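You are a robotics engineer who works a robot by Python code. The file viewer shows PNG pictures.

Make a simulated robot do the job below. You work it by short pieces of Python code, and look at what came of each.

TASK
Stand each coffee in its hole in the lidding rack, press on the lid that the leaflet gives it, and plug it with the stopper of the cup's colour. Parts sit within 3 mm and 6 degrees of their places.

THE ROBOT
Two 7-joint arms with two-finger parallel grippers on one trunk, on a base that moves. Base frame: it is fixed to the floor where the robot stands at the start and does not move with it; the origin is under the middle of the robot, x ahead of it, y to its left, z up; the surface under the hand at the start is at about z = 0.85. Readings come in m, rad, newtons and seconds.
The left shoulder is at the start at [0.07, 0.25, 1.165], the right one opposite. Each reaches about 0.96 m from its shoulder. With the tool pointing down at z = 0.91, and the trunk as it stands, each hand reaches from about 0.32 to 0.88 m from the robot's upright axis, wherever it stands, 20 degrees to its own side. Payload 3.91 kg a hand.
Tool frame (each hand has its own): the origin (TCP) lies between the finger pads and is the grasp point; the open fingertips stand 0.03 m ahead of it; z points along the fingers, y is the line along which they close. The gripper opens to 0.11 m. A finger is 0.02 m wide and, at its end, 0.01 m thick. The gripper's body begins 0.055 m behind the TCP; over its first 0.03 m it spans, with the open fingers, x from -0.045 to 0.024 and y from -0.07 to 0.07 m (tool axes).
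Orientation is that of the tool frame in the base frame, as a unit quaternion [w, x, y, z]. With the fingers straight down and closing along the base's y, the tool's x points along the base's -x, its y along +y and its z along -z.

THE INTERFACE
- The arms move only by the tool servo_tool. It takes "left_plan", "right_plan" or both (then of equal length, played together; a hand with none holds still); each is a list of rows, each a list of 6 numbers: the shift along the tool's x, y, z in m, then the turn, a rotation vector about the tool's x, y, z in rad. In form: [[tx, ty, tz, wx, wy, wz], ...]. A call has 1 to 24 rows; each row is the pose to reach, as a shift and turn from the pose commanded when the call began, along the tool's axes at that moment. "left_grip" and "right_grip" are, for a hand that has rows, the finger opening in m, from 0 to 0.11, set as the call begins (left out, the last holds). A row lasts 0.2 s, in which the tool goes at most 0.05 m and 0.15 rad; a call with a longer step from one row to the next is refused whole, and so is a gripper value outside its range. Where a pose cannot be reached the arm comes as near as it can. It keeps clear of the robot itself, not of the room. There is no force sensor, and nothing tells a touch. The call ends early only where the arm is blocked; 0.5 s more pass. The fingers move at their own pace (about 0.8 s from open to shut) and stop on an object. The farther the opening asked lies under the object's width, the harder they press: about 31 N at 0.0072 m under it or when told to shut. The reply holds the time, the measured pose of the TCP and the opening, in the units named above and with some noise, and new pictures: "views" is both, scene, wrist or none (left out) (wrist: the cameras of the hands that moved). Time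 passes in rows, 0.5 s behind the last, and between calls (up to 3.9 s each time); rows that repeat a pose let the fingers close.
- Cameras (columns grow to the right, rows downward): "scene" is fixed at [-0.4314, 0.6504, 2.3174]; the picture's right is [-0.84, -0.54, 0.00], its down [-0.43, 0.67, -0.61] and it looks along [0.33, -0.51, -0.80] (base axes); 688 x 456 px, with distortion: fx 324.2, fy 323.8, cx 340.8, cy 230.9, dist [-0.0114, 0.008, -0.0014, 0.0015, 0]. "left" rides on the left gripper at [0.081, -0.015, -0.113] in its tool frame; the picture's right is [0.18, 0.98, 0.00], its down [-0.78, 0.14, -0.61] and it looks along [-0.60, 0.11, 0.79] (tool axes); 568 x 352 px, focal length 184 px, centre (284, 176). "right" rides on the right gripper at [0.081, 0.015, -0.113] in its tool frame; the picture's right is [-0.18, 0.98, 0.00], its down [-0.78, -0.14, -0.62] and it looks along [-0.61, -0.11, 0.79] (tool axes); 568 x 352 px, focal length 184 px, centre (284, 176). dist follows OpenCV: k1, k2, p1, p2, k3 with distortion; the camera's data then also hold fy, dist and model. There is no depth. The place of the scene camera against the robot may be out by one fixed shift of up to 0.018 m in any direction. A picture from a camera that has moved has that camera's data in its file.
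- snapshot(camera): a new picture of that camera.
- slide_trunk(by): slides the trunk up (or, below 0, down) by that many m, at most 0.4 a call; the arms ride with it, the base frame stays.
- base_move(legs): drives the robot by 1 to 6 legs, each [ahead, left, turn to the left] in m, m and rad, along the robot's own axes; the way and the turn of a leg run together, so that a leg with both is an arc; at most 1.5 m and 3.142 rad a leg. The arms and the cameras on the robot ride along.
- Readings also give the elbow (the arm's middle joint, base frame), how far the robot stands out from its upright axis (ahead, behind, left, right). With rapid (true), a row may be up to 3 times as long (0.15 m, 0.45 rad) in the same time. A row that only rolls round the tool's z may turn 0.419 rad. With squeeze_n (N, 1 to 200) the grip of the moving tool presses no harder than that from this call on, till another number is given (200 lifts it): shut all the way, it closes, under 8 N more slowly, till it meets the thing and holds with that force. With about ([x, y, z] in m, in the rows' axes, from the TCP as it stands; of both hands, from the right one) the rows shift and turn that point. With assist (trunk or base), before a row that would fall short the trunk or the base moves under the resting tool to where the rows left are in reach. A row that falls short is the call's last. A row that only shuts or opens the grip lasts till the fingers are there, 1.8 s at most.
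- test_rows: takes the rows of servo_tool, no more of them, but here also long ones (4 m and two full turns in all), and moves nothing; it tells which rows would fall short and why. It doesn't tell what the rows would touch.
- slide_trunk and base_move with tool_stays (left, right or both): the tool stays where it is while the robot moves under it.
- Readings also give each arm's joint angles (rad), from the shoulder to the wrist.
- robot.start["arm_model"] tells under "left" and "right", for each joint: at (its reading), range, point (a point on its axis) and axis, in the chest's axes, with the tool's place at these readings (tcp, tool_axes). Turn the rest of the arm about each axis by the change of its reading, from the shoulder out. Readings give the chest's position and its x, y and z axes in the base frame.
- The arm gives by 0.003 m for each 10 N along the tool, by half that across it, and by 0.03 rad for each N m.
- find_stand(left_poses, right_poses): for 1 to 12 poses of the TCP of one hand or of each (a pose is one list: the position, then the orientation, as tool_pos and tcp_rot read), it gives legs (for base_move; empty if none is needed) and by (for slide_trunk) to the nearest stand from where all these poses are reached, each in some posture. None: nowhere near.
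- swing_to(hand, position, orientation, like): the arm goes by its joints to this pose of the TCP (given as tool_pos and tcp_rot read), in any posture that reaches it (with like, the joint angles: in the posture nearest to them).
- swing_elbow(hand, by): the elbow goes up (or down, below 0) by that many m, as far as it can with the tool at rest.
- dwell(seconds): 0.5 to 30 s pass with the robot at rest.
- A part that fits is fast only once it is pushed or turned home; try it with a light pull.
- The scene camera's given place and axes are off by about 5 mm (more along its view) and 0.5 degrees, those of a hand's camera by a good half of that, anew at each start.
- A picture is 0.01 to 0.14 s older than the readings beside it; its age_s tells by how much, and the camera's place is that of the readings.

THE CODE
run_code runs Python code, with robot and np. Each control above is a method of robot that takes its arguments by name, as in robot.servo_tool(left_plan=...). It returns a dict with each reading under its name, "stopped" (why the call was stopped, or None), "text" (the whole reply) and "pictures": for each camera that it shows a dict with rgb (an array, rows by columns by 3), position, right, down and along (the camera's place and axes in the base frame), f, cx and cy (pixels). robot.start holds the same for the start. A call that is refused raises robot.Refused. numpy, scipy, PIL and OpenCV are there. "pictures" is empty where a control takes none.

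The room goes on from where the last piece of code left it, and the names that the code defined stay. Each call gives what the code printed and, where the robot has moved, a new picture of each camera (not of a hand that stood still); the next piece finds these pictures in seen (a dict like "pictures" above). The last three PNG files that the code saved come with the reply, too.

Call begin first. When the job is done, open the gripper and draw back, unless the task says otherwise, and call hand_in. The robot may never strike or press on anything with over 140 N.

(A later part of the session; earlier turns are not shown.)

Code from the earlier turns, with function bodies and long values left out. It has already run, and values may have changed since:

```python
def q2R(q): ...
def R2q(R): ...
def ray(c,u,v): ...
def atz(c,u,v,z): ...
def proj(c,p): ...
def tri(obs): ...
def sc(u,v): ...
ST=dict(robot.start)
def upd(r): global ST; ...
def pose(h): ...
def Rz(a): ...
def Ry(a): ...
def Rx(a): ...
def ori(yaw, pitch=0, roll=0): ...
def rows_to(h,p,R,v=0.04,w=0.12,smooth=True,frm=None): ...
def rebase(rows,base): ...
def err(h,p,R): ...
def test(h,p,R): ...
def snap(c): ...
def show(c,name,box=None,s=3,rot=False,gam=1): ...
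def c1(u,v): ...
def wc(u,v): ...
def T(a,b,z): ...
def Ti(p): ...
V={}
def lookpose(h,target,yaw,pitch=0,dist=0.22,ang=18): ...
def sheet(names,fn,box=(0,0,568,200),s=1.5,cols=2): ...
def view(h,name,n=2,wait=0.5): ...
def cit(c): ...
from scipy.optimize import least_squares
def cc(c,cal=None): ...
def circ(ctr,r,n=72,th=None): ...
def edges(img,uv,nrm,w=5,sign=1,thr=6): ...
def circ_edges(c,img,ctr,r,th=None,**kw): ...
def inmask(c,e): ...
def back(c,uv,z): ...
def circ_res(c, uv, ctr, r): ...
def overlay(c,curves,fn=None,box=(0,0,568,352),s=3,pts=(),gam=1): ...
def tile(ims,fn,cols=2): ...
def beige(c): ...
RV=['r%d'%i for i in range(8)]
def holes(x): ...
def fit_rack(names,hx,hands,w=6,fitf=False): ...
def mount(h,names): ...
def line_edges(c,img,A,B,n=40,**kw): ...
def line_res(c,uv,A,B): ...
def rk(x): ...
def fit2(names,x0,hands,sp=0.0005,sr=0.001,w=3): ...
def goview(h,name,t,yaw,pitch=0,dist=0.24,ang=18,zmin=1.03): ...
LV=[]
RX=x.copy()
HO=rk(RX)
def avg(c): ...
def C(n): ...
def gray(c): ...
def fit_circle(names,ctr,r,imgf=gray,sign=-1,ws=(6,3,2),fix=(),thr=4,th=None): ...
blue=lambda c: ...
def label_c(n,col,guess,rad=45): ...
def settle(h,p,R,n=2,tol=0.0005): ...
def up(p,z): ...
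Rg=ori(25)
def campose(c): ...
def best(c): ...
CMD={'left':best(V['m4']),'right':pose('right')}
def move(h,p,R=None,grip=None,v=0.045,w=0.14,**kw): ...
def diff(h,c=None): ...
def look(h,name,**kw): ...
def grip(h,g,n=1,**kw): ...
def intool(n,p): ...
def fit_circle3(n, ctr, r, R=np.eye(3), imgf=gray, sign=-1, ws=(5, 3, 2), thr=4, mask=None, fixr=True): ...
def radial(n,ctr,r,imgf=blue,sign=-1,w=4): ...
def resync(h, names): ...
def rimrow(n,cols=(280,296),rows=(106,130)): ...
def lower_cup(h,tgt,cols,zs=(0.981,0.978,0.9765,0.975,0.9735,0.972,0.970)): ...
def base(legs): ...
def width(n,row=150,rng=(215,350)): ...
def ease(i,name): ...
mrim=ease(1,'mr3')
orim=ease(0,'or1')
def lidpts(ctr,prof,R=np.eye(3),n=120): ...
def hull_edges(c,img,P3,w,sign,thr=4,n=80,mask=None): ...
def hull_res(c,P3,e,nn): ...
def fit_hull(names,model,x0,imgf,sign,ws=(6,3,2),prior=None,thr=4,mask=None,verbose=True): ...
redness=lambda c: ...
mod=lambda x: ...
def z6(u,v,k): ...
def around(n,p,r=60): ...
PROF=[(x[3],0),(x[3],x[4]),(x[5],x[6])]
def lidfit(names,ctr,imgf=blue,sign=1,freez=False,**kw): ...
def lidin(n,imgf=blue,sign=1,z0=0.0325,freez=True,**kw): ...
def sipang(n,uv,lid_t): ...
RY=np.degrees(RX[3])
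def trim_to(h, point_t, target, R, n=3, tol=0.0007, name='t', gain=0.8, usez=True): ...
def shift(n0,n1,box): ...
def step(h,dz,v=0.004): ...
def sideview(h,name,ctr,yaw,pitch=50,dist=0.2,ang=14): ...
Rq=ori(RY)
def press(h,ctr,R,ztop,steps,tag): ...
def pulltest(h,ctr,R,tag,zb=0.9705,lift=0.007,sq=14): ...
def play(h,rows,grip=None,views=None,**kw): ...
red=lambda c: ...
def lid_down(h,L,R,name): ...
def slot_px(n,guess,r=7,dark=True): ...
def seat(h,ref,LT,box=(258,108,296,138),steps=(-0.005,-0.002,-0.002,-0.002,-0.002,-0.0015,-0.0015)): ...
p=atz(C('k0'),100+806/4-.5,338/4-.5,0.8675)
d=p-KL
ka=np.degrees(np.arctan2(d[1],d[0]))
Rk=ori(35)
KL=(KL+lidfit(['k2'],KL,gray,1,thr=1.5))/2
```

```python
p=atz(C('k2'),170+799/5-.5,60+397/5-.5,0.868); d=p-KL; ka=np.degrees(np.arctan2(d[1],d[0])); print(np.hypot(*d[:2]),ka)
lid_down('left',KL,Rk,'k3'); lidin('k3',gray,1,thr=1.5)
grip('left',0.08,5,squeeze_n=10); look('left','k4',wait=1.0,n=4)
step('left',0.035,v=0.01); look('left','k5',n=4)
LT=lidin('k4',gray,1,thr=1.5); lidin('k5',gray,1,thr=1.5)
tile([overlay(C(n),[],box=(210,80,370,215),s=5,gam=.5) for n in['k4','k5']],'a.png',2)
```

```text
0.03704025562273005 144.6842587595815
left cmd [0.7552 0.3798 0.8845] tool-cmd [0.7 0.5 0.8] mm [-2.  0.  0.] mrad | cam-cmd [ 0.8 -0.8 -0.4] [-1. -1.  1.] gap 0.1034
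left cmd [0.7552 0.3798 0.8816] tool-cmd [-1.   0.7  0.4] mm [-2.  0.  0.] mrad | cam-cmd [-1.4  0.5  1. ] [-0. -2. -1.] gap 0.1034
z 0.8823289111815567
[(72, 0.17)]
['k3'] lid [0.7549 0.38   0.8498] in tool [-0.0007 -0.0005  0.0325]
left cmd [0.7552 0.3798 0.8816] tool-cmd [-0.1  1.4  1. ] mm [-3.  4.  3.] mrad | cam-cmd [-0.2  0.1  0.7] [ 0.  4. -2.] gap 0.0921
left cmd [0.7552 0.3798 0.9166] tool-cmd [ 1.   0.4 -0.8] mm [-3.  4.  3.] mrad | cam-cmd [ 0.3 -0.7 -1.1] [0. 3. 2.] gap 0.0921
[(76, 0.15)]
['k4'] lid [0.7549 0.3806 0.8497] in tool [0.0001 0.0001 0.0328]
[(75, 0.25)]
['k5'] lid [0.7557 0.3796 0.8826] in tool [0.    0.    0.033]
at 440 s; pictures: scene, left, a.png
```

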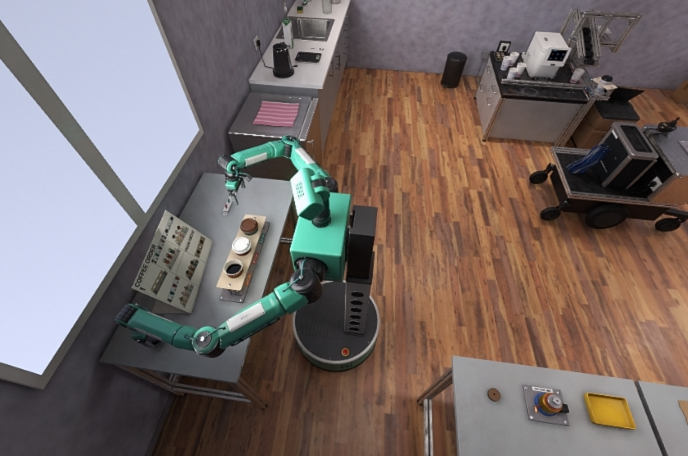

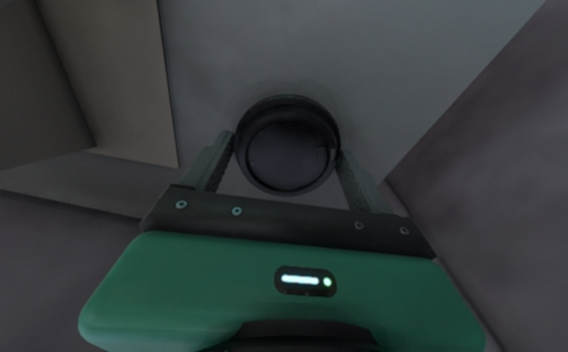

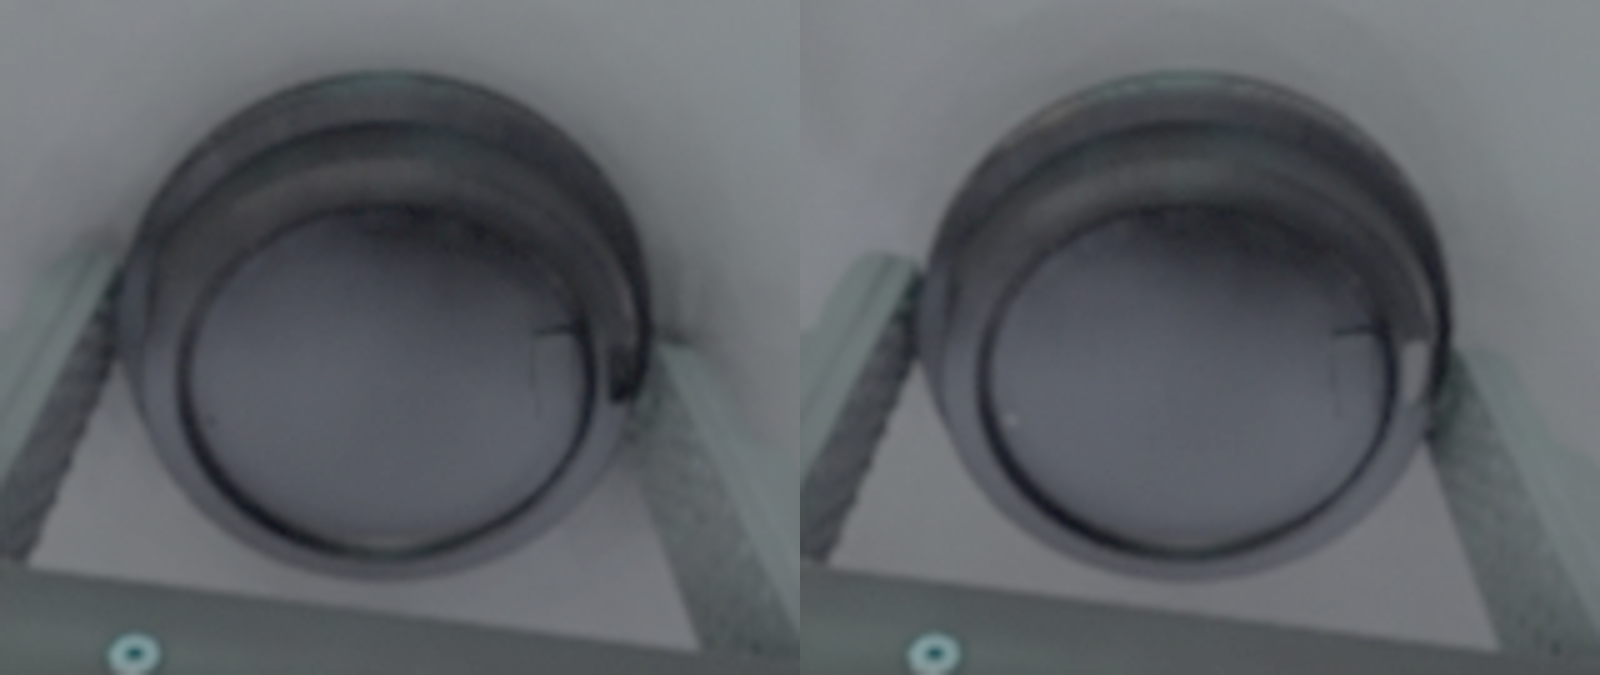

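```python
LT=np.array([0,0,0.0328]); an=sipang('k5',(210+(1416-800)/5-.5,80+373/5-.5),LT)
Rp=ori(RY+an)
move('left',up(KL,1.05),Rk)
move('left',T(0.52,0.36,1.06),Rk)
print(test('left',up(orim,1.05),Rp))
move('left',up(orim,1.06),Rp); c=look('left','k6'); resync('left',['k6']); lidin('k6',gray,1,thr=3)
overlay(C('k6'),[circ(orim,0.044),lidpts(up(mrim,0.971),PROF)],'a.png',box=(150,0,450,215),s=4,gam=.7);
```

```text
slot r 0.03693010491096109 angle in tool 70.89198268523506
every row is in reach
left cmd [0.4797 0.0462 1.06  ] tool-cmd [-0.4  2.6  0.2] mm [-1. -3. -4.] mrad | cam-cmd [0.4 2.1 0.3] [-3. -2. -1.] gap 0.0921
resync [-0.0177  2.3363  0.2397]
[(61, 0.64)]
['k6'] lid [0.4795 0.0492 1.0206] in tool [-0.0007  0.0005  0.0396]
at 448 s; pictures: scene, left, a.png
```

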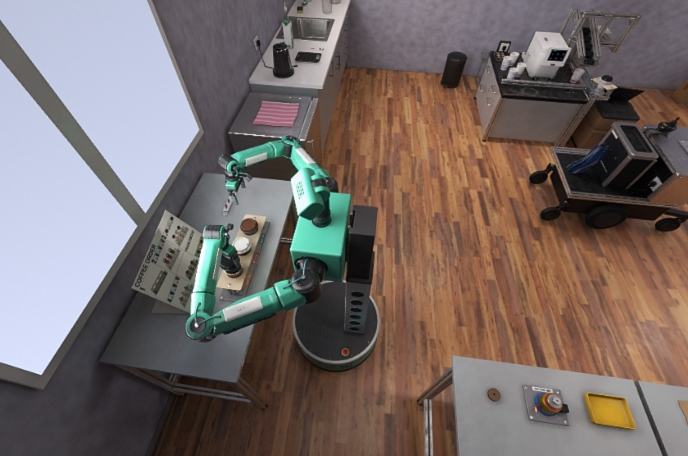

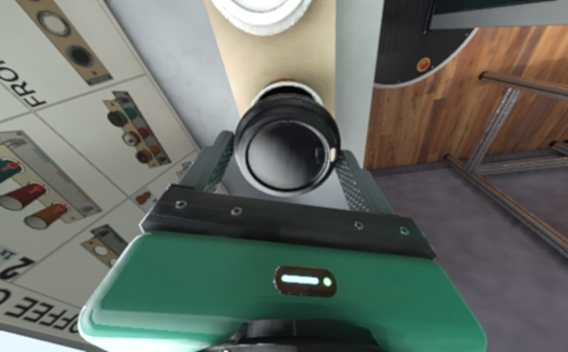

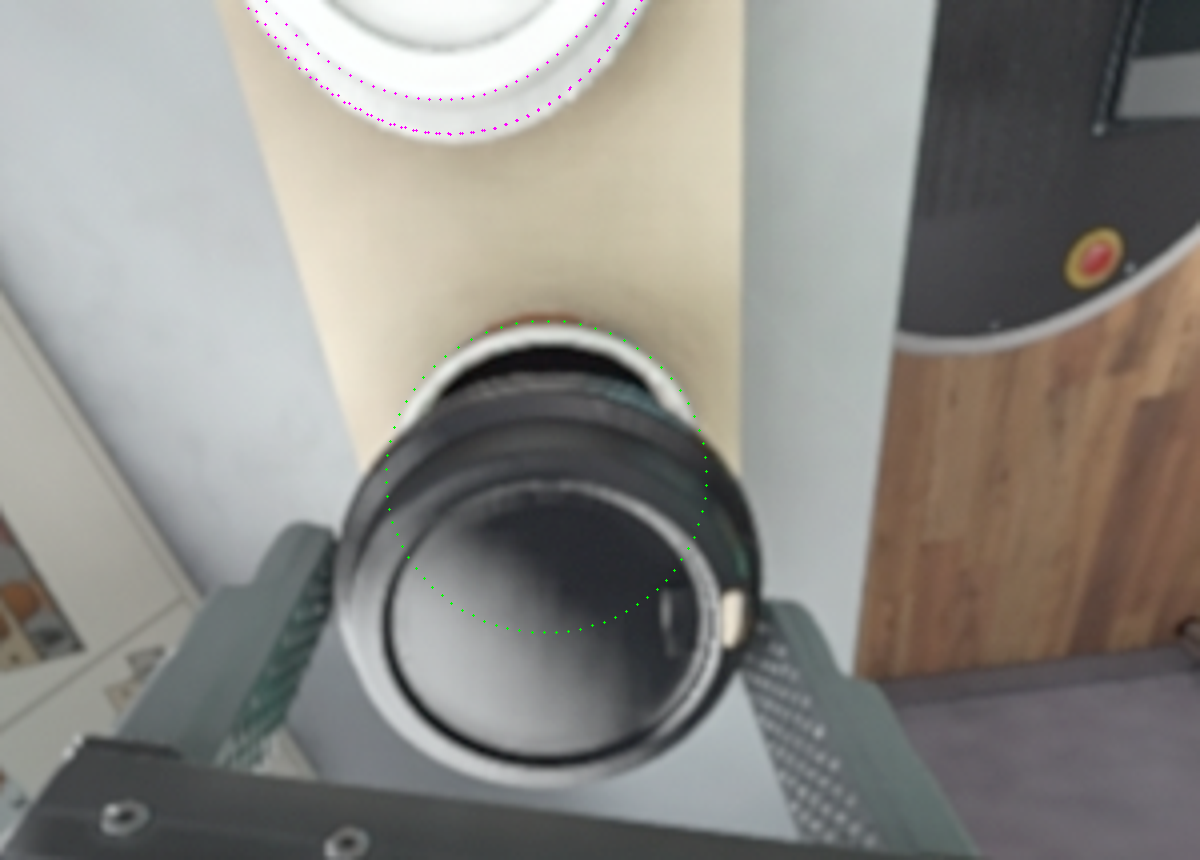

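```python
move('left',up(orim,0.982)-Rp@LT,Rp,v=0.015)
trim_to('left',LT,up(orim,0.982),Rp,name='k7')
print(Ti(orim)); seat('left','k7',LT,box=(250,110,338,180))
tile([overlay(C(n),[circ(orim,0.044)],box=(200,60,400,215),s=4,gam=.7) for n in['k7','t']],'a.png',2)
```

```text
left cmd [0.4797 0.0462 1.0148] tool-cmd [-0.3 -0.9 -0.3] mm [2. 1. 6.] mrad | cam-cmd [ 1.3 -1.  -0.7] [-0.  2.  7.] gap 0.0921
   off mm [ 0.5 -0.9 -0.5]
left cmd [0.4794 0.0469 1.0152] tool-cmd [ 0.1 -1.7  0. ] mm [2. 1. 6.] mrad | cam-cmd [ 1.1 -1.5 -0.1] [1. 0. 5.] gap 0.0921
   off mm [ 0.2 -0.8  0.3]
left cmd [0.4792 0.0476 1.0149] tool-cmd [ 0.2 -2.4  0.2] mm [2. 1. 6.] mrad | cam-cmd [ 1.3 -2.1  0.1] [1. 1. 5.] gap 0.0921
   off mm [ 0.2 -0.8  0.2]
left cmd [0.479  0.0482 1.0147] tool-cmd [ 0.4 -2.  -1. ] mm [2. 1. 6.] mrad | cam-cmd [ 1.8 -1.8 -0.5] [-0.  1.  7.] gap 0.0921
   off mm [ 0.4  0.1 -0.9]
[0.4797 0.0462 0.975 ]
   lid bottom [0.4803 0.0466 0.9779] lag 1.7 shift [0.01 0.07 0.99]
   lid bottom [0.48   0.0449 0.9767] lag 2.6 shift [-0.03  0.01  0.98]
   lid bottom [0.4807 0.0458 0.9738] lag 1.7 shift [-0.03 -0.    0.98]
   lid bottom [0.4799 0.0457 0.9725] lag 2.4 shift [-0.02 -0.    0.99]
   lid bottom [0.4795 0.0457 0.9704] lag 2.2 shift [-0.02 -0.02  0.99]
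   lid bottom [0.4795 0.0458 0.9703] lag 3.7 shift [-0.02  0.    0.99]
at 458 s; pictures: scene, left, a.png
```

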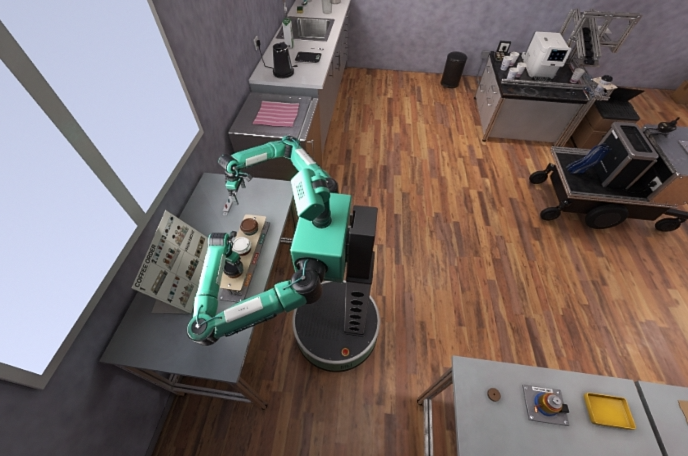

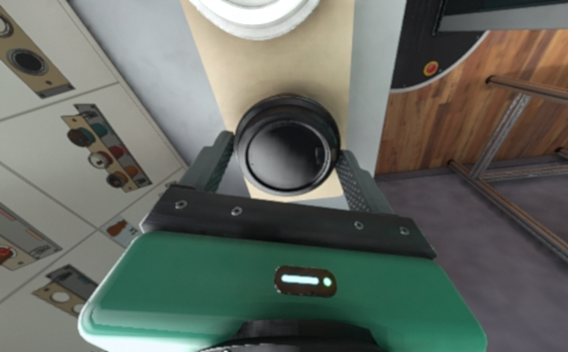

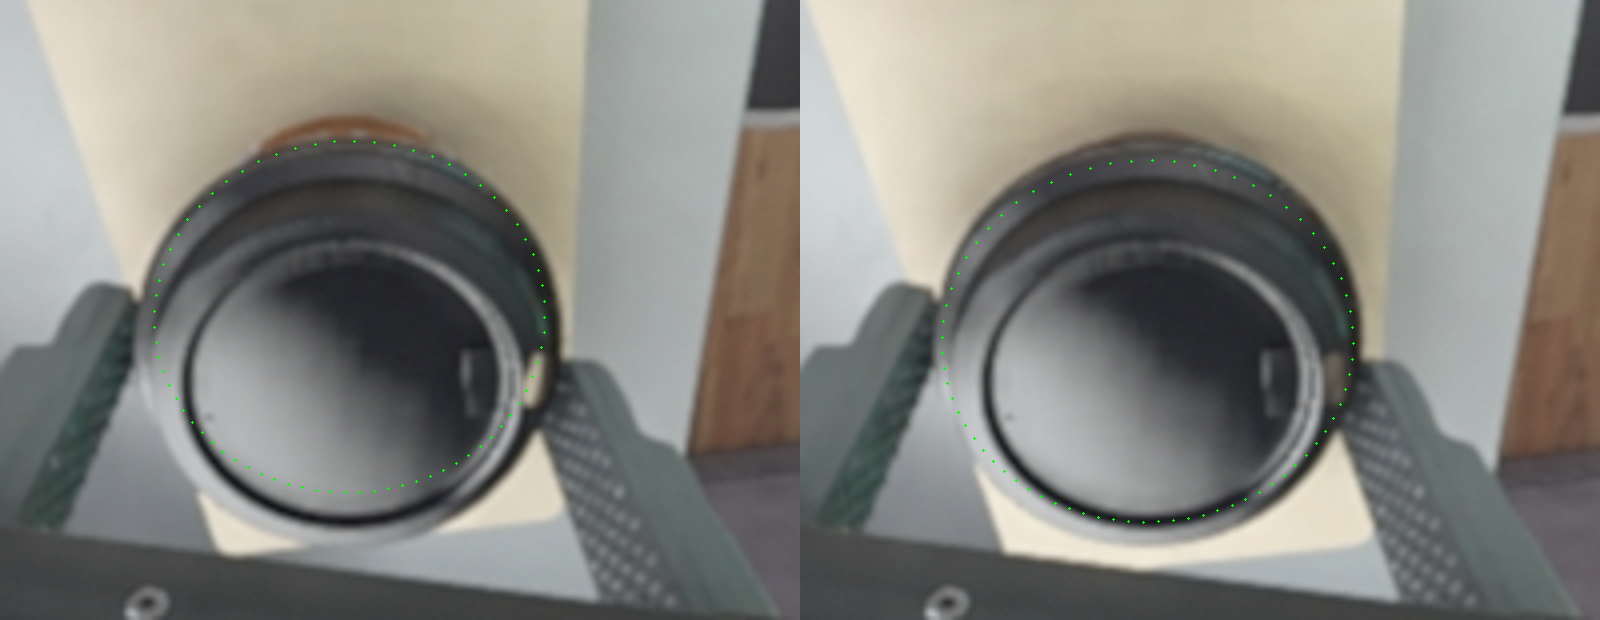

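```python
grip('left',0.106,3,squeeze_n=12)
move('left',up(CMD['left'][0],1.045),v=0.015); move('left',up(orim,1.045),Rq); look('left','k8'); resync('left',['k8'])
pk=up(orim,0.971)
press('left',pk,Rq,0.989,[-0.004,-0.003,-0.003,-0.002,-0.002,-0.002],'pk')
move('left',up(CMD['left'][0],1.035),v=0.008); look('left','pk7')
tile([overlay(C(n),[],box=(170,60,410,215),s=3.5,gam=.7) for n in['pk1','pk6']],'a.png',2)
```

```text
left cmd [0.4797 0.0462 1.045 ] tool-cmd [ 2.4 -0.2  1.5] mm [3. 5. 7.] mrad | cam-cmd [ 2.7 -0.5  2. ] [4. 3. 6.] gap 0.1061
resync [ 2.5293 -0.3823  1.7495]
left cmd [0.4797 0.0462 1.024 ] tool-cmd [-0.9 -2.3  0.4] mm [-7. -3. -1.] mrad | cam-cmd [-1.3 -2.   0.8] [-7. -5. -2.] gap 0.0648
   off mm [-1.  -2.4  0.6]
left cmd [0.4805 0.0481 1.0235] tool-cmd [-3.1 -1.4  0.9] mm [-7. -3. -1.] mrad | cam-cmd [-1.  -2.2  0.5] [-5. -4. -2.] gap 0.0648
   off mm [-1.1 -0.1  0.2]
cmd tip 0.9895  actual tip 0.9910  lag 1.4 mm [-0.9  1.1] 0.0646 lid [-0.13  1.12  0.99]
cmd tip 0.9865  actual tip 0.9909  lag 4.4 mm [-1.3  1.2] 0.0646 lid [-0.03  1.17  0.99]
cmd tip 0.9835  actual tip 0.9909  lag 7.3 mm [-1.   1.1] 0.0646 lid [0.03 1.19 0.99]
cmd tip 0.9815  actual tip 0.9908  lag 9.3 mm [-1.1  1.1] 0.0646 lid [0.08 1.23 0.99]
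cmd tip 0.9795  actual tip 0.9908  lag 11.2 mm [-1.1  1. ] 0.0646 lid [-0.94  1.83  0.99]
cmd tip 0.9775  actual tip 0.9907  lag 13.2 mm [-1.2  1. ] 0.0646 lid [-0.91  1.91  0.99]
left cmd [0.4805 0.0481 1.035 ] tool-cmd [ 1.   1.2 -1. ] mm [-4.  1. -1.] mrad | cam-cmd [-1.1  0.2 -0.6] [-2.  0. -3.] gap 0.0646
at 476 s; pictures: scene, left, a.png
```

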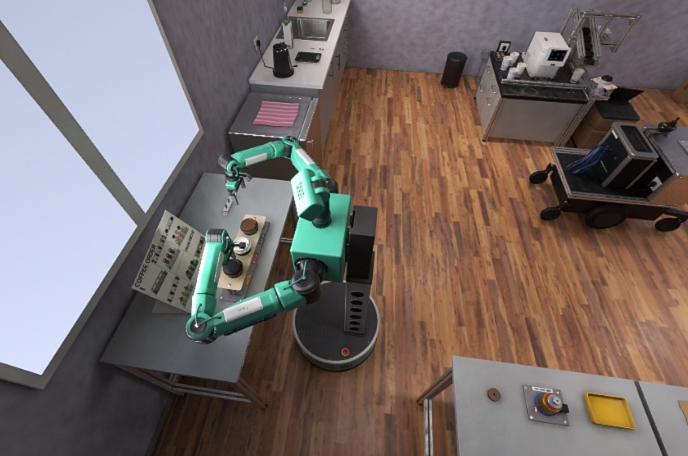

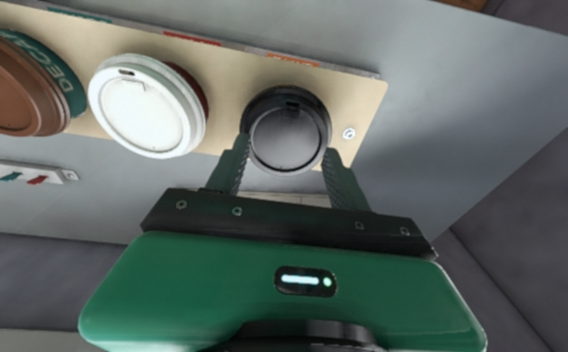

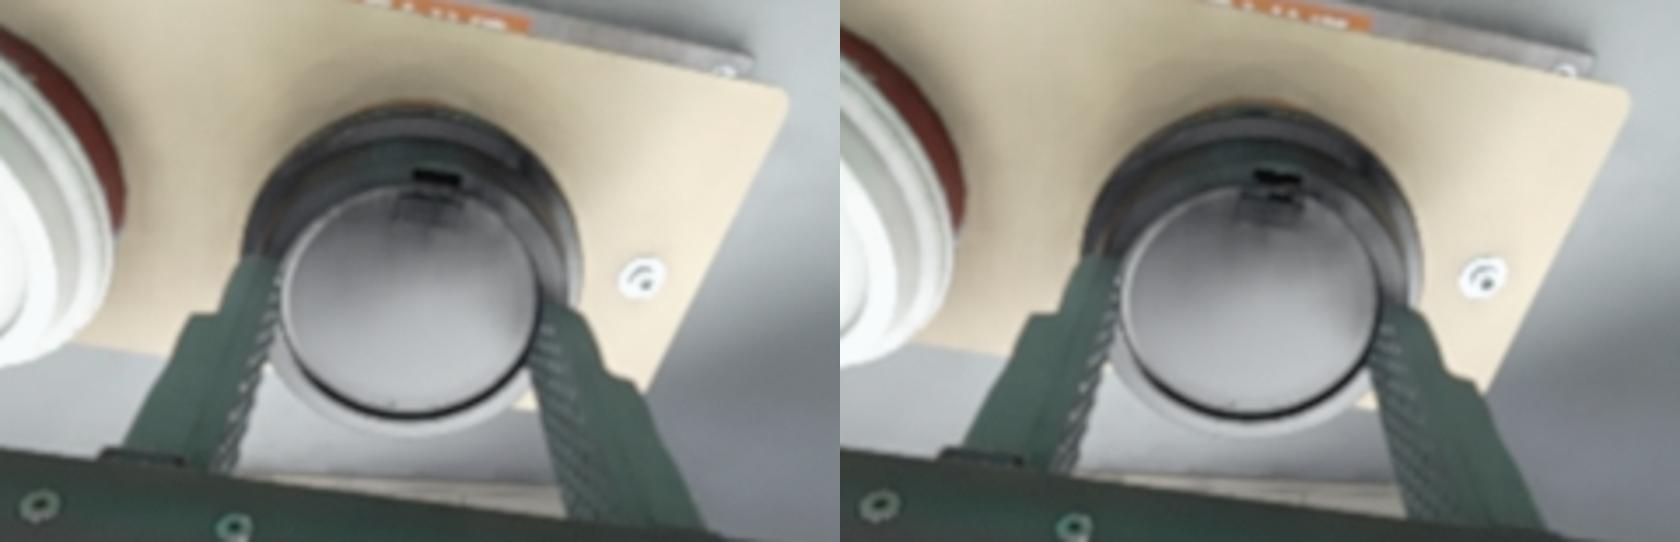

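```python
p=T(0.39,-0.2,1.06);R=ori(65,10); s=test('right',p,R); print(s)
assert 'every' in s
move('right',p,R); look('right','t')
def pull(h,o,ctr,tag,R=None,lift=0.007,sq=14):
    R=Rq if R is None else R
    move(h,up(CMD[h][0],1.04),R,grip=0.106,squeeze_n=30); move(h,up(ctr,1.04),R)
    move(h,up(ctr,1.003),R,v=0.012)
    trim_to(h,np.zeros(3),up(ctr,1.001),R,n=2,tol=0.0008,name=tag+'0')
    grip(h,0.08,5,squeeze_n=sq); look(h,tag+'1'); view(o,tag+'a',n=3)
    step(h,lift,v=0.003); look(h,tag+'2'); view(o,tag+'b',n=3)
    trim_to(h,np.zeros(3),up(ctr,1.006),R,n=1,tol=0.0006,name='t',usez=False)
    step(h,-lift-0.0005,v=0.003); look(h,tag+'3')
    grip(h,0.106,3,squeeze_n=12); move(h,up(CMD[h][0],1.05),v=0.015); look(h,tag+'4')
    bx=around(tag+'a',up(ctr,0.955),50)
    tile([overlay(C(n),[],box=bx,s=8,gam=.7) for n in[tag+'a',tag+'b']],'a.png',2)
pull('left','right',HO[0],'qk')
```

```text
every row is in reach
right cmd [ 0.39 -0.2   1.06] tool-cmd [-1.9 -1.1  0.8] mm [ 0.  1. -1.] mrad | cam-cmd [ 1.3 -1.8  1.6] [ 2. -2.  1.] gap 0.1097
left cmd [0.4801 0.0467 1.003 ] tool-cmd [-0.4 -1.4 -1.7] mm [-2.  0. -4.] mrad | cam-cmd [-0.7 -2.8 -1.2] [-2.  1. -2.] gap 0.1059
   off mm [-0.5 -2.1  0.6]
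left cmd [0.4805 0.0484 1.0026] tool-cmd [-0.5 -0.4 -1.2] mm [-2.  0. -4.] mrad | cam-cmd [ 0.8 -1.6 -0.8] [-1.  0. -2.] gap 0.1059
   off mm [0.6 0.6 0.6]
left cmd [0.48   0.0479 1.0021] tool-cmd [-0.1 -0.  -0.7] mm [-2.  0. -4.] mrad | cam-cmd [ 1.3 -1.1 -0.2] [-1. -0. -2.] gap 0.1059
   off mm [0.5 0.6 0.6]
left cmd [0.48   0.0479 1.0021] tool-cmd [-1.  -0.4 -0.7] mm [-0. -0. -4.] mrad | cam-cmd [ 1.  -2.  -1.1] [ 1. -1. -3.] gap 0.0931
left cmd [0.48   0.0479 1.0091] tool-cmd [-1.  -0.3  0.2] mm [-2.  0. -4.] mrad | cam-cmd [-1.  -0.1 -0.5] [-1.  0. -1.] gap 0.0931
left cmd [0.48   0.0479 1.0091] tool-cmd [-1.  -0.3  0.1] mm [-2.  0. -4.] mrad | cam-cmd [-1.1 -0.2 -0.6] [-1.  0. -1.] gap 0.0931
   off mm [-1.1  0.9  0. ]
left cmd [0.4809 0.0471 1.0091] tool-cmd [-0.6 -0.9 -0.7] mm [-2.  0. -4.] mrad | cam-cmd [-1.3 -0.9 -0.4] [-2.  0. -3.] gap 0.0931
   off mm [-0.1 -0.5  0. ]
left cmd [0.4809 0.0471 1.0016] tool-cmd [-1.3 -1.5 -0.2] mm [-0. -0. -1.] mrad | cam-cmd [-1.5 -1.7  0.3] [ 1. -1. -0.] gap 0.0931
left cmd [0.4809 0.0471 1.05  ] tool-cmd [-0.4 -1.3 -1.5] mm [-4.  1.  1.] mrad | cam-cmd [-0.4 -2.4 -0.6] [-4. -1. -0.] gap 0.106
at 494 s; pictures: scene, right, left, a.png
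```

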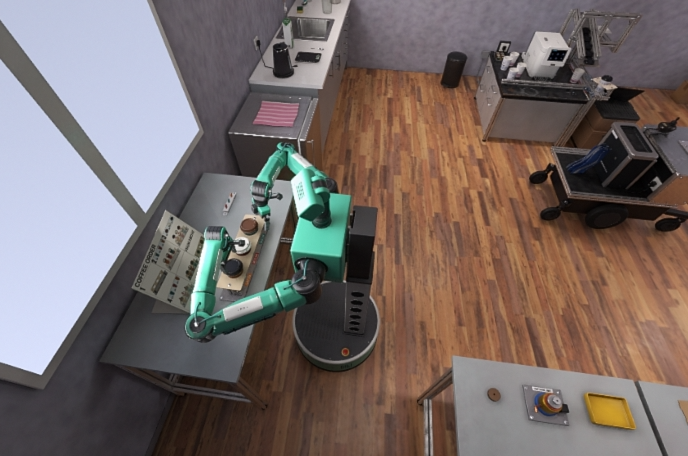

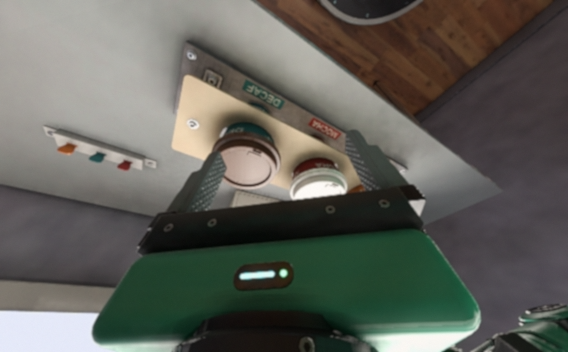

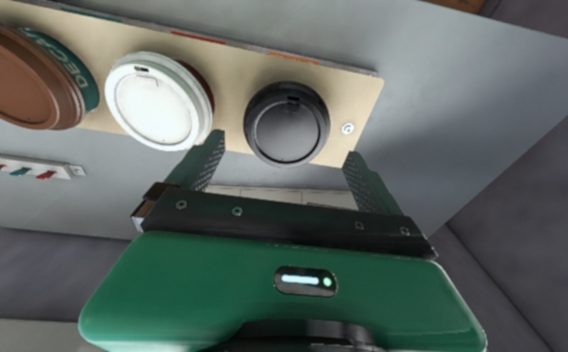

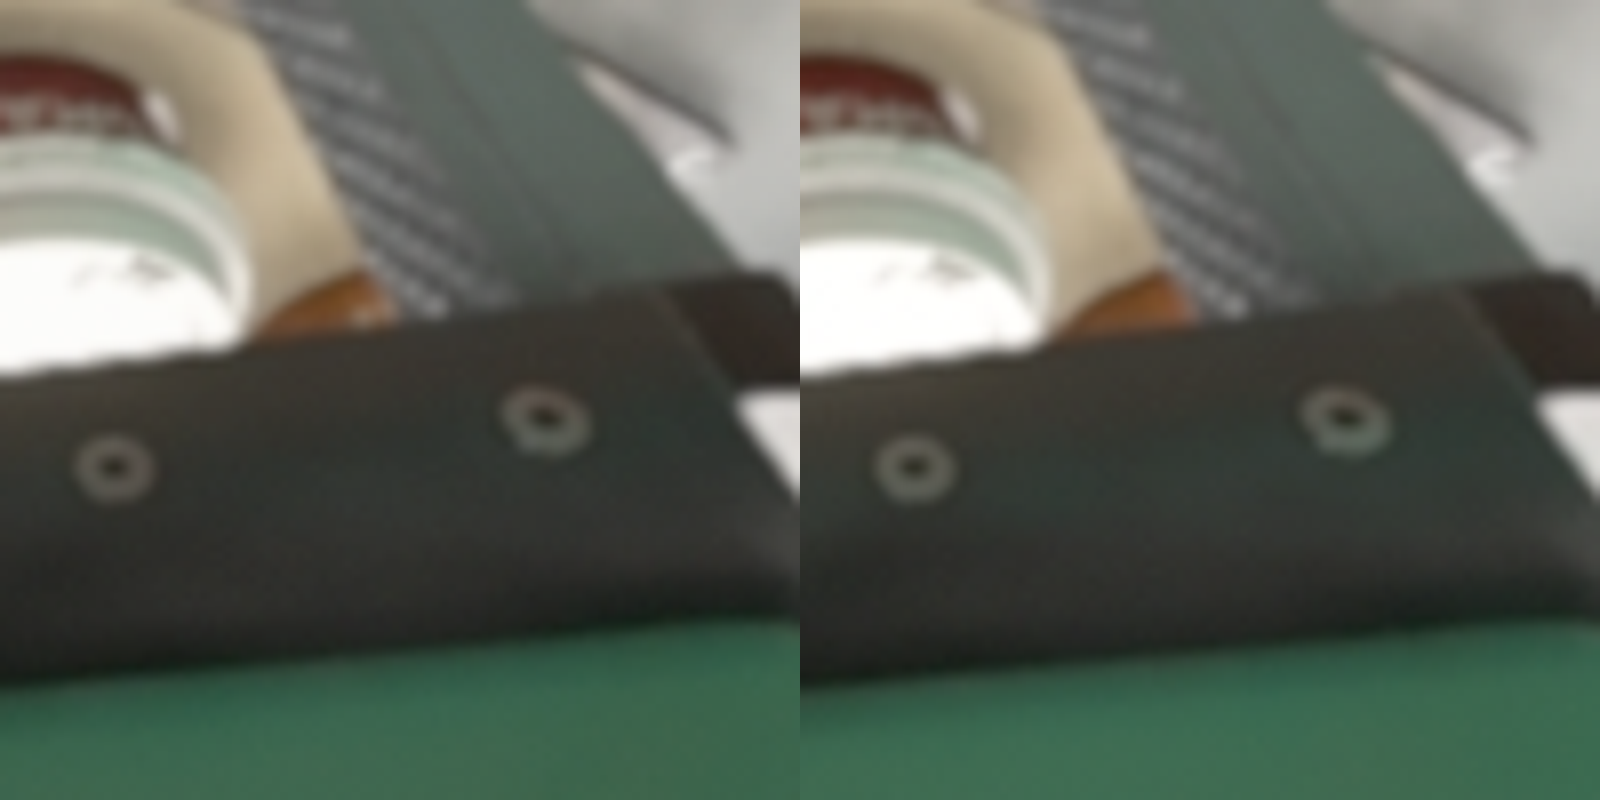

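```python
p=T(0.45,-0.19,1.06);R=ori(25,25); s=test('right',p,R); print(s)
assert 'every' in s
move('right',p,R); c=look('right','t'); print(proj(C('t'),up(HO[0],0.955)))
pull('left','right',HO[0],'qk')
```

```text
every row is in reach
right cmd [ 0.45 -0.19  1.06] tool-cmd [-1.9 -0.9  0. ] mm [-6. -2. -2.] mrad | cam-cmd [-1.6 -0.  -0.2] [-5. -3.  2.] gap 0.1097
[[508.0825  66.0459]]
left cmd [0.4801 0.0467 1.003 ] tool-cmd [-0.8 -0.9 -0.3] mm [-4.  1.  1.] mrad | cam-cmd [-0.5 -0.5  0.4] [-4. -2. -1.] gap 0.106
   off mm [-0.6 -0.7  2. ]
left cmd [0.4806 0.0473 1.0014] tool-cmd [-0.8 -0.2 -0.4] mm [-4.  1.  1.] mrad | cam-cmd [-1.4 -0.2 -0.6] [-4. -0. -3.] gap 0.106
   off mm [-0.6  0.3 -0.1]
left cmd [0.4806 0.0473 1.0014] tool-cmd [-0.8 -0.  -0.1] mm [-5.  3. -1.] mrad | cam-cmd [-1.4 -0.1 -0.5] [-3.  4. -1.] gap 0.0932
left cmd [0.4806 0.0473 1.0084] tool-cmd [-1.5 -0.2 -0.7] mm [-3.  3. -1.] mrad | cam-cmd [-1.3 -0.5 -0.5] [-3.  4. -1.] gap 0.0932
left cmd [0.4806 0.0473 1.0084] tool-cmd [-1.5 -0.1 -0.7] mm [-3.  3. -1.] mrad | cam-cmd [-1.3 -0.5 -0.6] [-3.  4. -1.] gap 0.0932
   off mm [-0.9  0.2  0. ]
left cmd [0.4813 0.0471 1.0084] tool-cmd [-0.8  0.3  0.5] mm [-3.  3. -2.] mrad | cam-cmd [-0.6 -0.6 -0.1] [-2.  4. -2.] gap 0.0932
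   off mm [0.5 0.2 0. ]
left cmd [0.4813 0.0471 1.0009] tool-cmd [-1.  -1.5  0.1] mm [-1. -6. -2.] mrad | cam-cmd [-1.2 -1.6  0.2] [ 1. -4. -2.] gap 0.0931
left cmd [0.4813 0.0471 1.05  ] tool-cmd [-1.8 -0.2  0.3] mm [-2. -2. -2.] mrad | cam-cmd [-1.2 -1.5 -0.6] [-3. -1. -2.] gap 0.1062
at 512 s; pictures: scene, right, a.png
```

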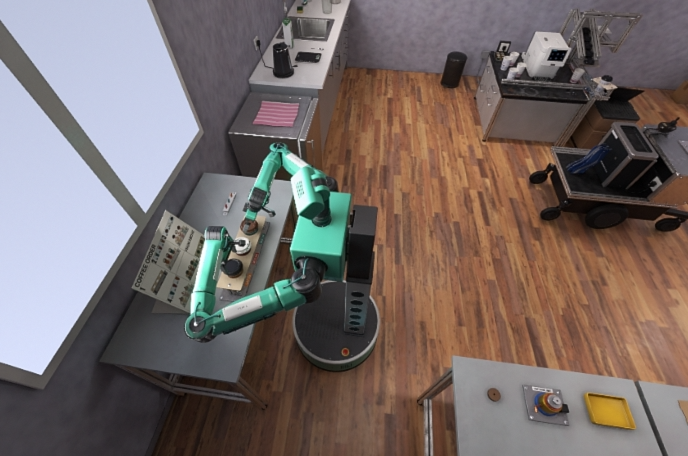

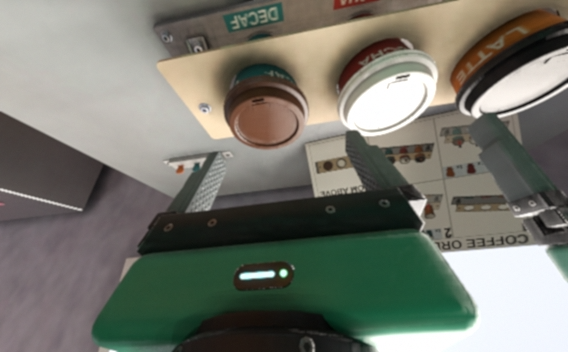

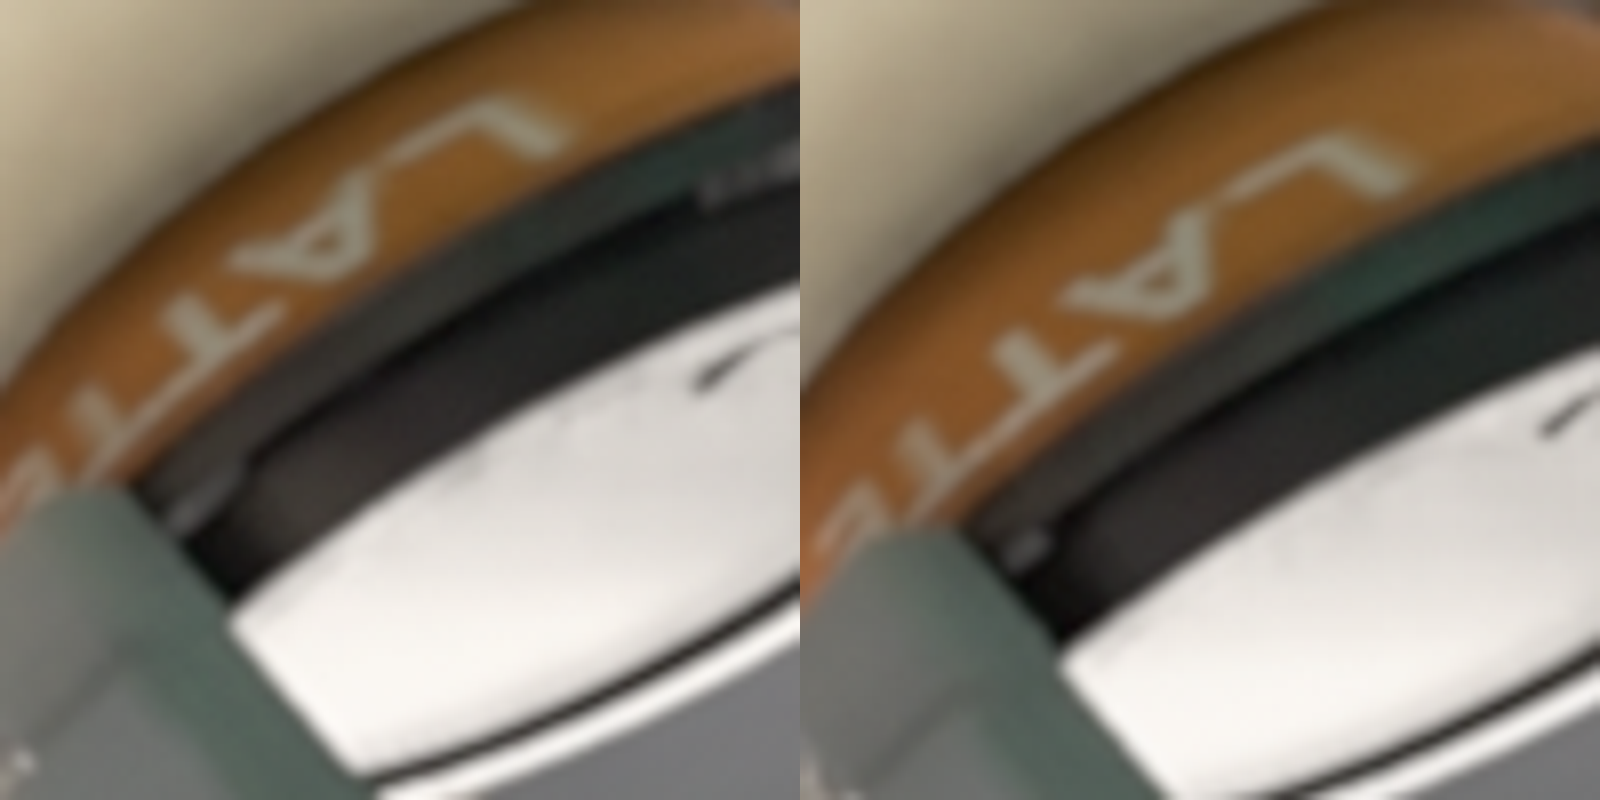

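```python
p=T(0.45,-0.318,1.06);R=ori(25,25); s=test('right',p,R); print(s)
assert 'every' in s
move('right',p,R); c=look('right','t')
pull('left','right',HO[1],'qw')
```

```text
every row is in reach
right cmd [ 0.45  -0.318  1.06 ] tool-cmd [-0.7  0.6 -0.5] mm [-2. -1.  1.] mrad | cam-cmd [-1.6  0.9  0.9] [-3. -2. -0.] gap 0.1097
left cmd [ 0.4788 -0.0809  1.003 ] tool-cmd [ 0.4 -1.6  1.2] mm [-2. -2. -2.] mrad | cam-cmd [ 0.1 -1.5  1.6] [-2. -3. -3.] gap 0.1062
   off mm [ 0.3 -1.6  3.4]
left cmd [ 0.4786 -0.0796  1.0003] tool-cmd [-1.6 -2.2  0.9] mm [-2. -2. -2.] mrad | cam-cmd [-0.8 -2.1 -0.4] [-1. -1. -2.] gap 0.1062
   off mm [-1.4 -0.9 -0.5]
left cmd [ 0.4797 -0.0789  1.0006] tool-cmd [-1.5 -2.9  0.2] mm [-2. -2. -2.] mrad | cam-cmd [-0.6 -2.   1.3] [-2. -1. -2.] gap 0.1062
   off mm [-0.2 -0.5  0.4]
left cmd [ 0.4797 -0.0789  1.0006] tool-cmd [-1.8 -2.9  0.5] mm [-2.  0. -2.] mrad | cam-cmd [-0.6 -3.3 -0.9] [-1. -0. -2.] gap 0.093
left cmd [ 0.4797 -0.0789  1.0076] tool-cmd [-1.3 -1.9 -0.5] mm [-6. -1. -2.] mrad | cam-cmd [-1.3 -3.  -0.1] [-6.  0. -1.] gap 0.093
left cmd [ 0.4797 -0.0789  1.0076] tool-cmd [-1.3 -1.9 -0.6] mm [-6.  1. -2.] mrad | cam-cmd [-1.4 -3.  -0.2] [-6.  0. -1.] gap 0.093
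   off mm [-0.4 -0.5  0. ]
left cmd [ 0.48   -0.0785  1.0076] tool-cmd [ 0.5 -1.2  0.6] mm [-6. -1. -2.] mrad | cam-cmd [-0.7 -1.6 -0.2] [-7.  0. -3.] gap 0.093
   off mm [1.1 0.9 0. ]
left cmd [ 0.48   -0.0785  1.0001] tool-cmd [ 0.4 -2.2  1. ] mm [-6.  1. -2.] mrad | cam-cmd [ 0.3 -2.7  2.6] [-6.  0. -2.] gap 0.093
left cmd [ 0.48   -0.0785  1.05  ] tool-cmd [ 0.2 -1.4  2.1] mm [-7.  4. -4.] mrad | cam-cmd [ 0.3 -1.1  1. ] [-4.  1. -3.] gap 0.1065
at 532 s; pictures: scene, right, left, a.png
```

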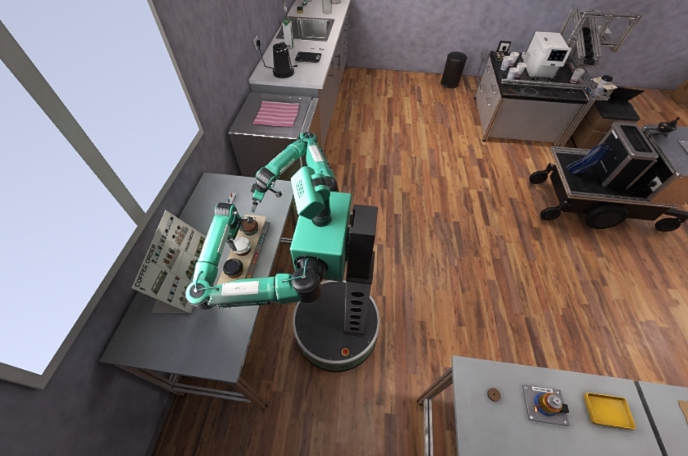

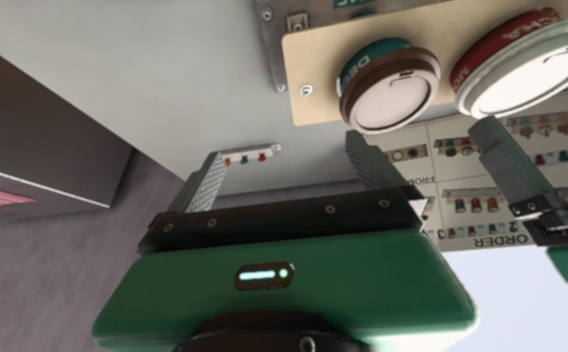

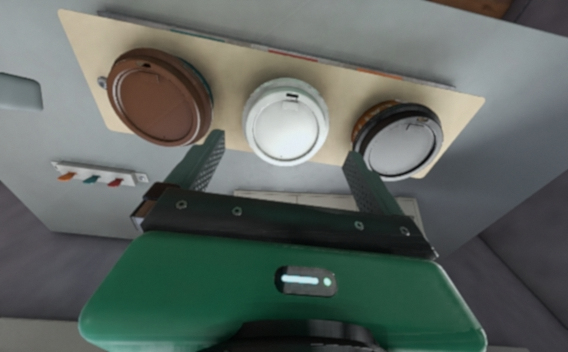

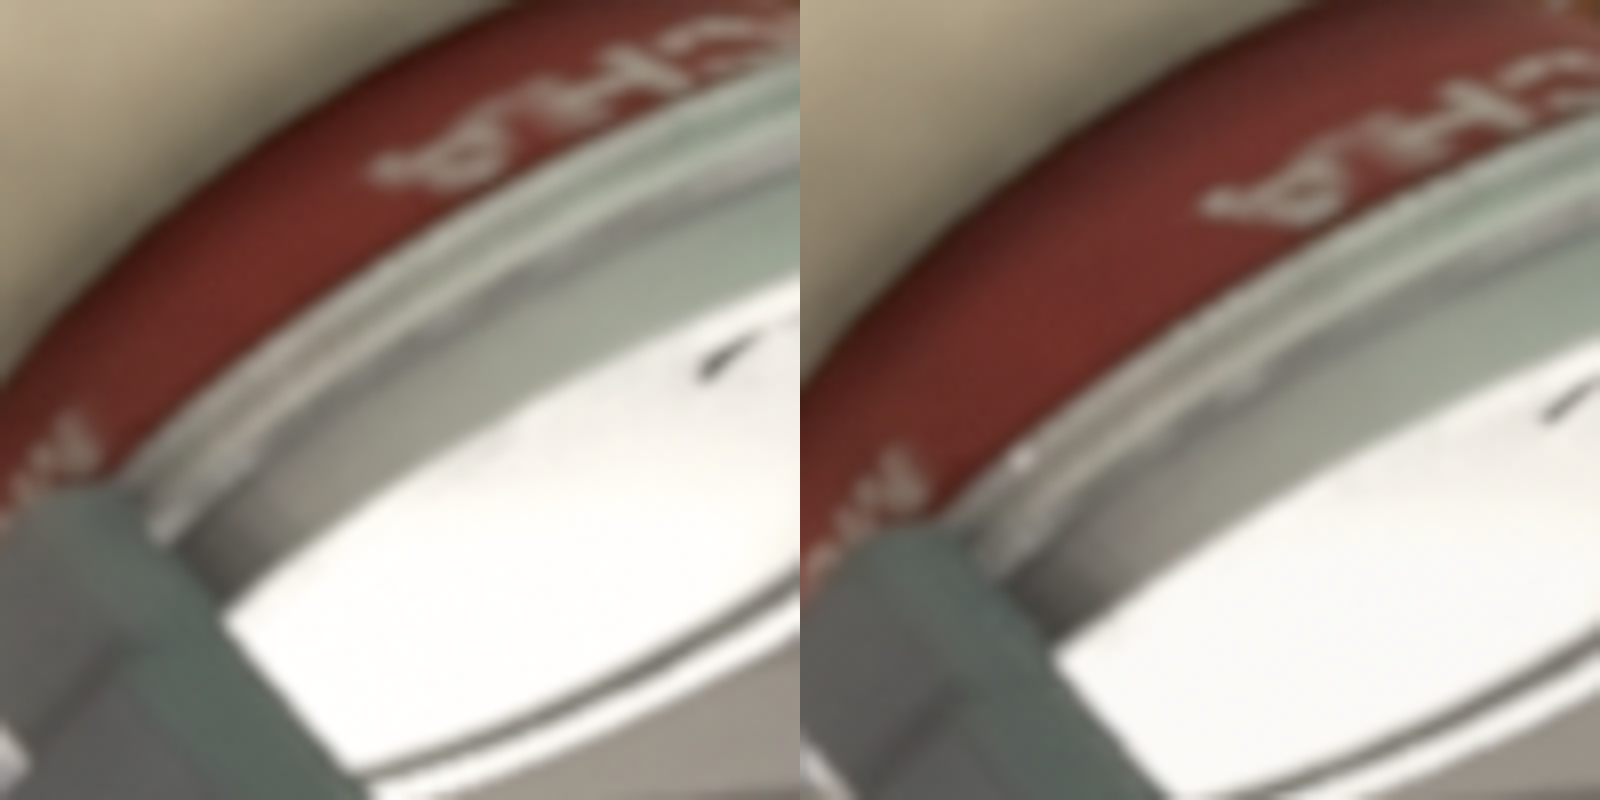

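```python
move('left',T(0.47,0.3,1.12),Rg)
RC0=HO[1].copy(); RR=Rz(RY)
def plate_edges(hw,hl0,hl1):
    f=lambda a,b:RC0+RR@[a,b,0]
    return [(f(-hw[0],-hl0+.01),f(-hw[0],hl1-.01)),(f(hw[1],-hl0+.01),f(hw[1],hl1-.01)),(f(-hw[0]+.01,-hl0),f(hw[1]-.01,-hl0)),(f(-hw[0]+.01,hl1),f(hw[1]-.01,hl1))]
def regholes(n):
    c0=C(n); img=beige(c0); obs=[(hc,circ_edges(c0,img,hc,RX[5],w=3,sign=1,thr=10)) for hc in HO if (hc-c0['position'])@c0['along']>0.06]
    obs=[o for o in obs if len(o[1])>15]
    def cam(y): d=dict(c0); d['position']=c0['position']+y; return d
    s=least_squares(lambda y:np.concatenate([circ_res(cam(y),e,hc,RX[5]) for hc,e in obs]+[y/0.0005]),np.zeros(3),loss='soft_l1',f_scale=.3,x_scale=.001)
    return cam(s.x)
for uv in[(85,72),(147,161),(478,112)]: print(RR.T@(atz(regholes('r0'),*uv,RC0[2])-RC0))
res=[[] for i in range(4)]
for n in RV+LV:
    c=regholes(n); img=beige(c)
    for k,(A,B) in enumerate(plate_edges((0.066,0.066),0.228,0.228)):
        e=line_edges(c,img,A,B,w=5,sign=0,thr=10)
        if len(e)>8:
            q=(back(c,e,RC0[2])[0]-RC0)@RR; res[k].append(round(np.median(q[:,0 if k<2 else 1])*1000,1))
for r_ in res: print(np.array(r_),np.median(r_))
```

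```text
[-0.0597 -0.2215  0.    ]
[ 0.0591 -0.227   0.    ]
[0.0608 0.2251 0.    ]
[-61.  -61.2 -60.6 -60.6 -60.6 -62.6 -62.2 -60.7 -60.6 -60.4 -60.7] -60.7
[60.4 60.3 60.7 60.4 60.4 61.7 60.5 60.8 60.1 60.6 60.3 60.2 60.  60.2
 60.2 59.9] 60.349999999999994
[-226.1 -224.8 -225.6 -226.4 -226.8 -225.6 -225.8 -225.9] -225.85000000000002
[224.6 226.  224.6 224.7 224.4 224.6 225.  224.8 224.9] 224.7
at 535 s; pictures: scene, left
```

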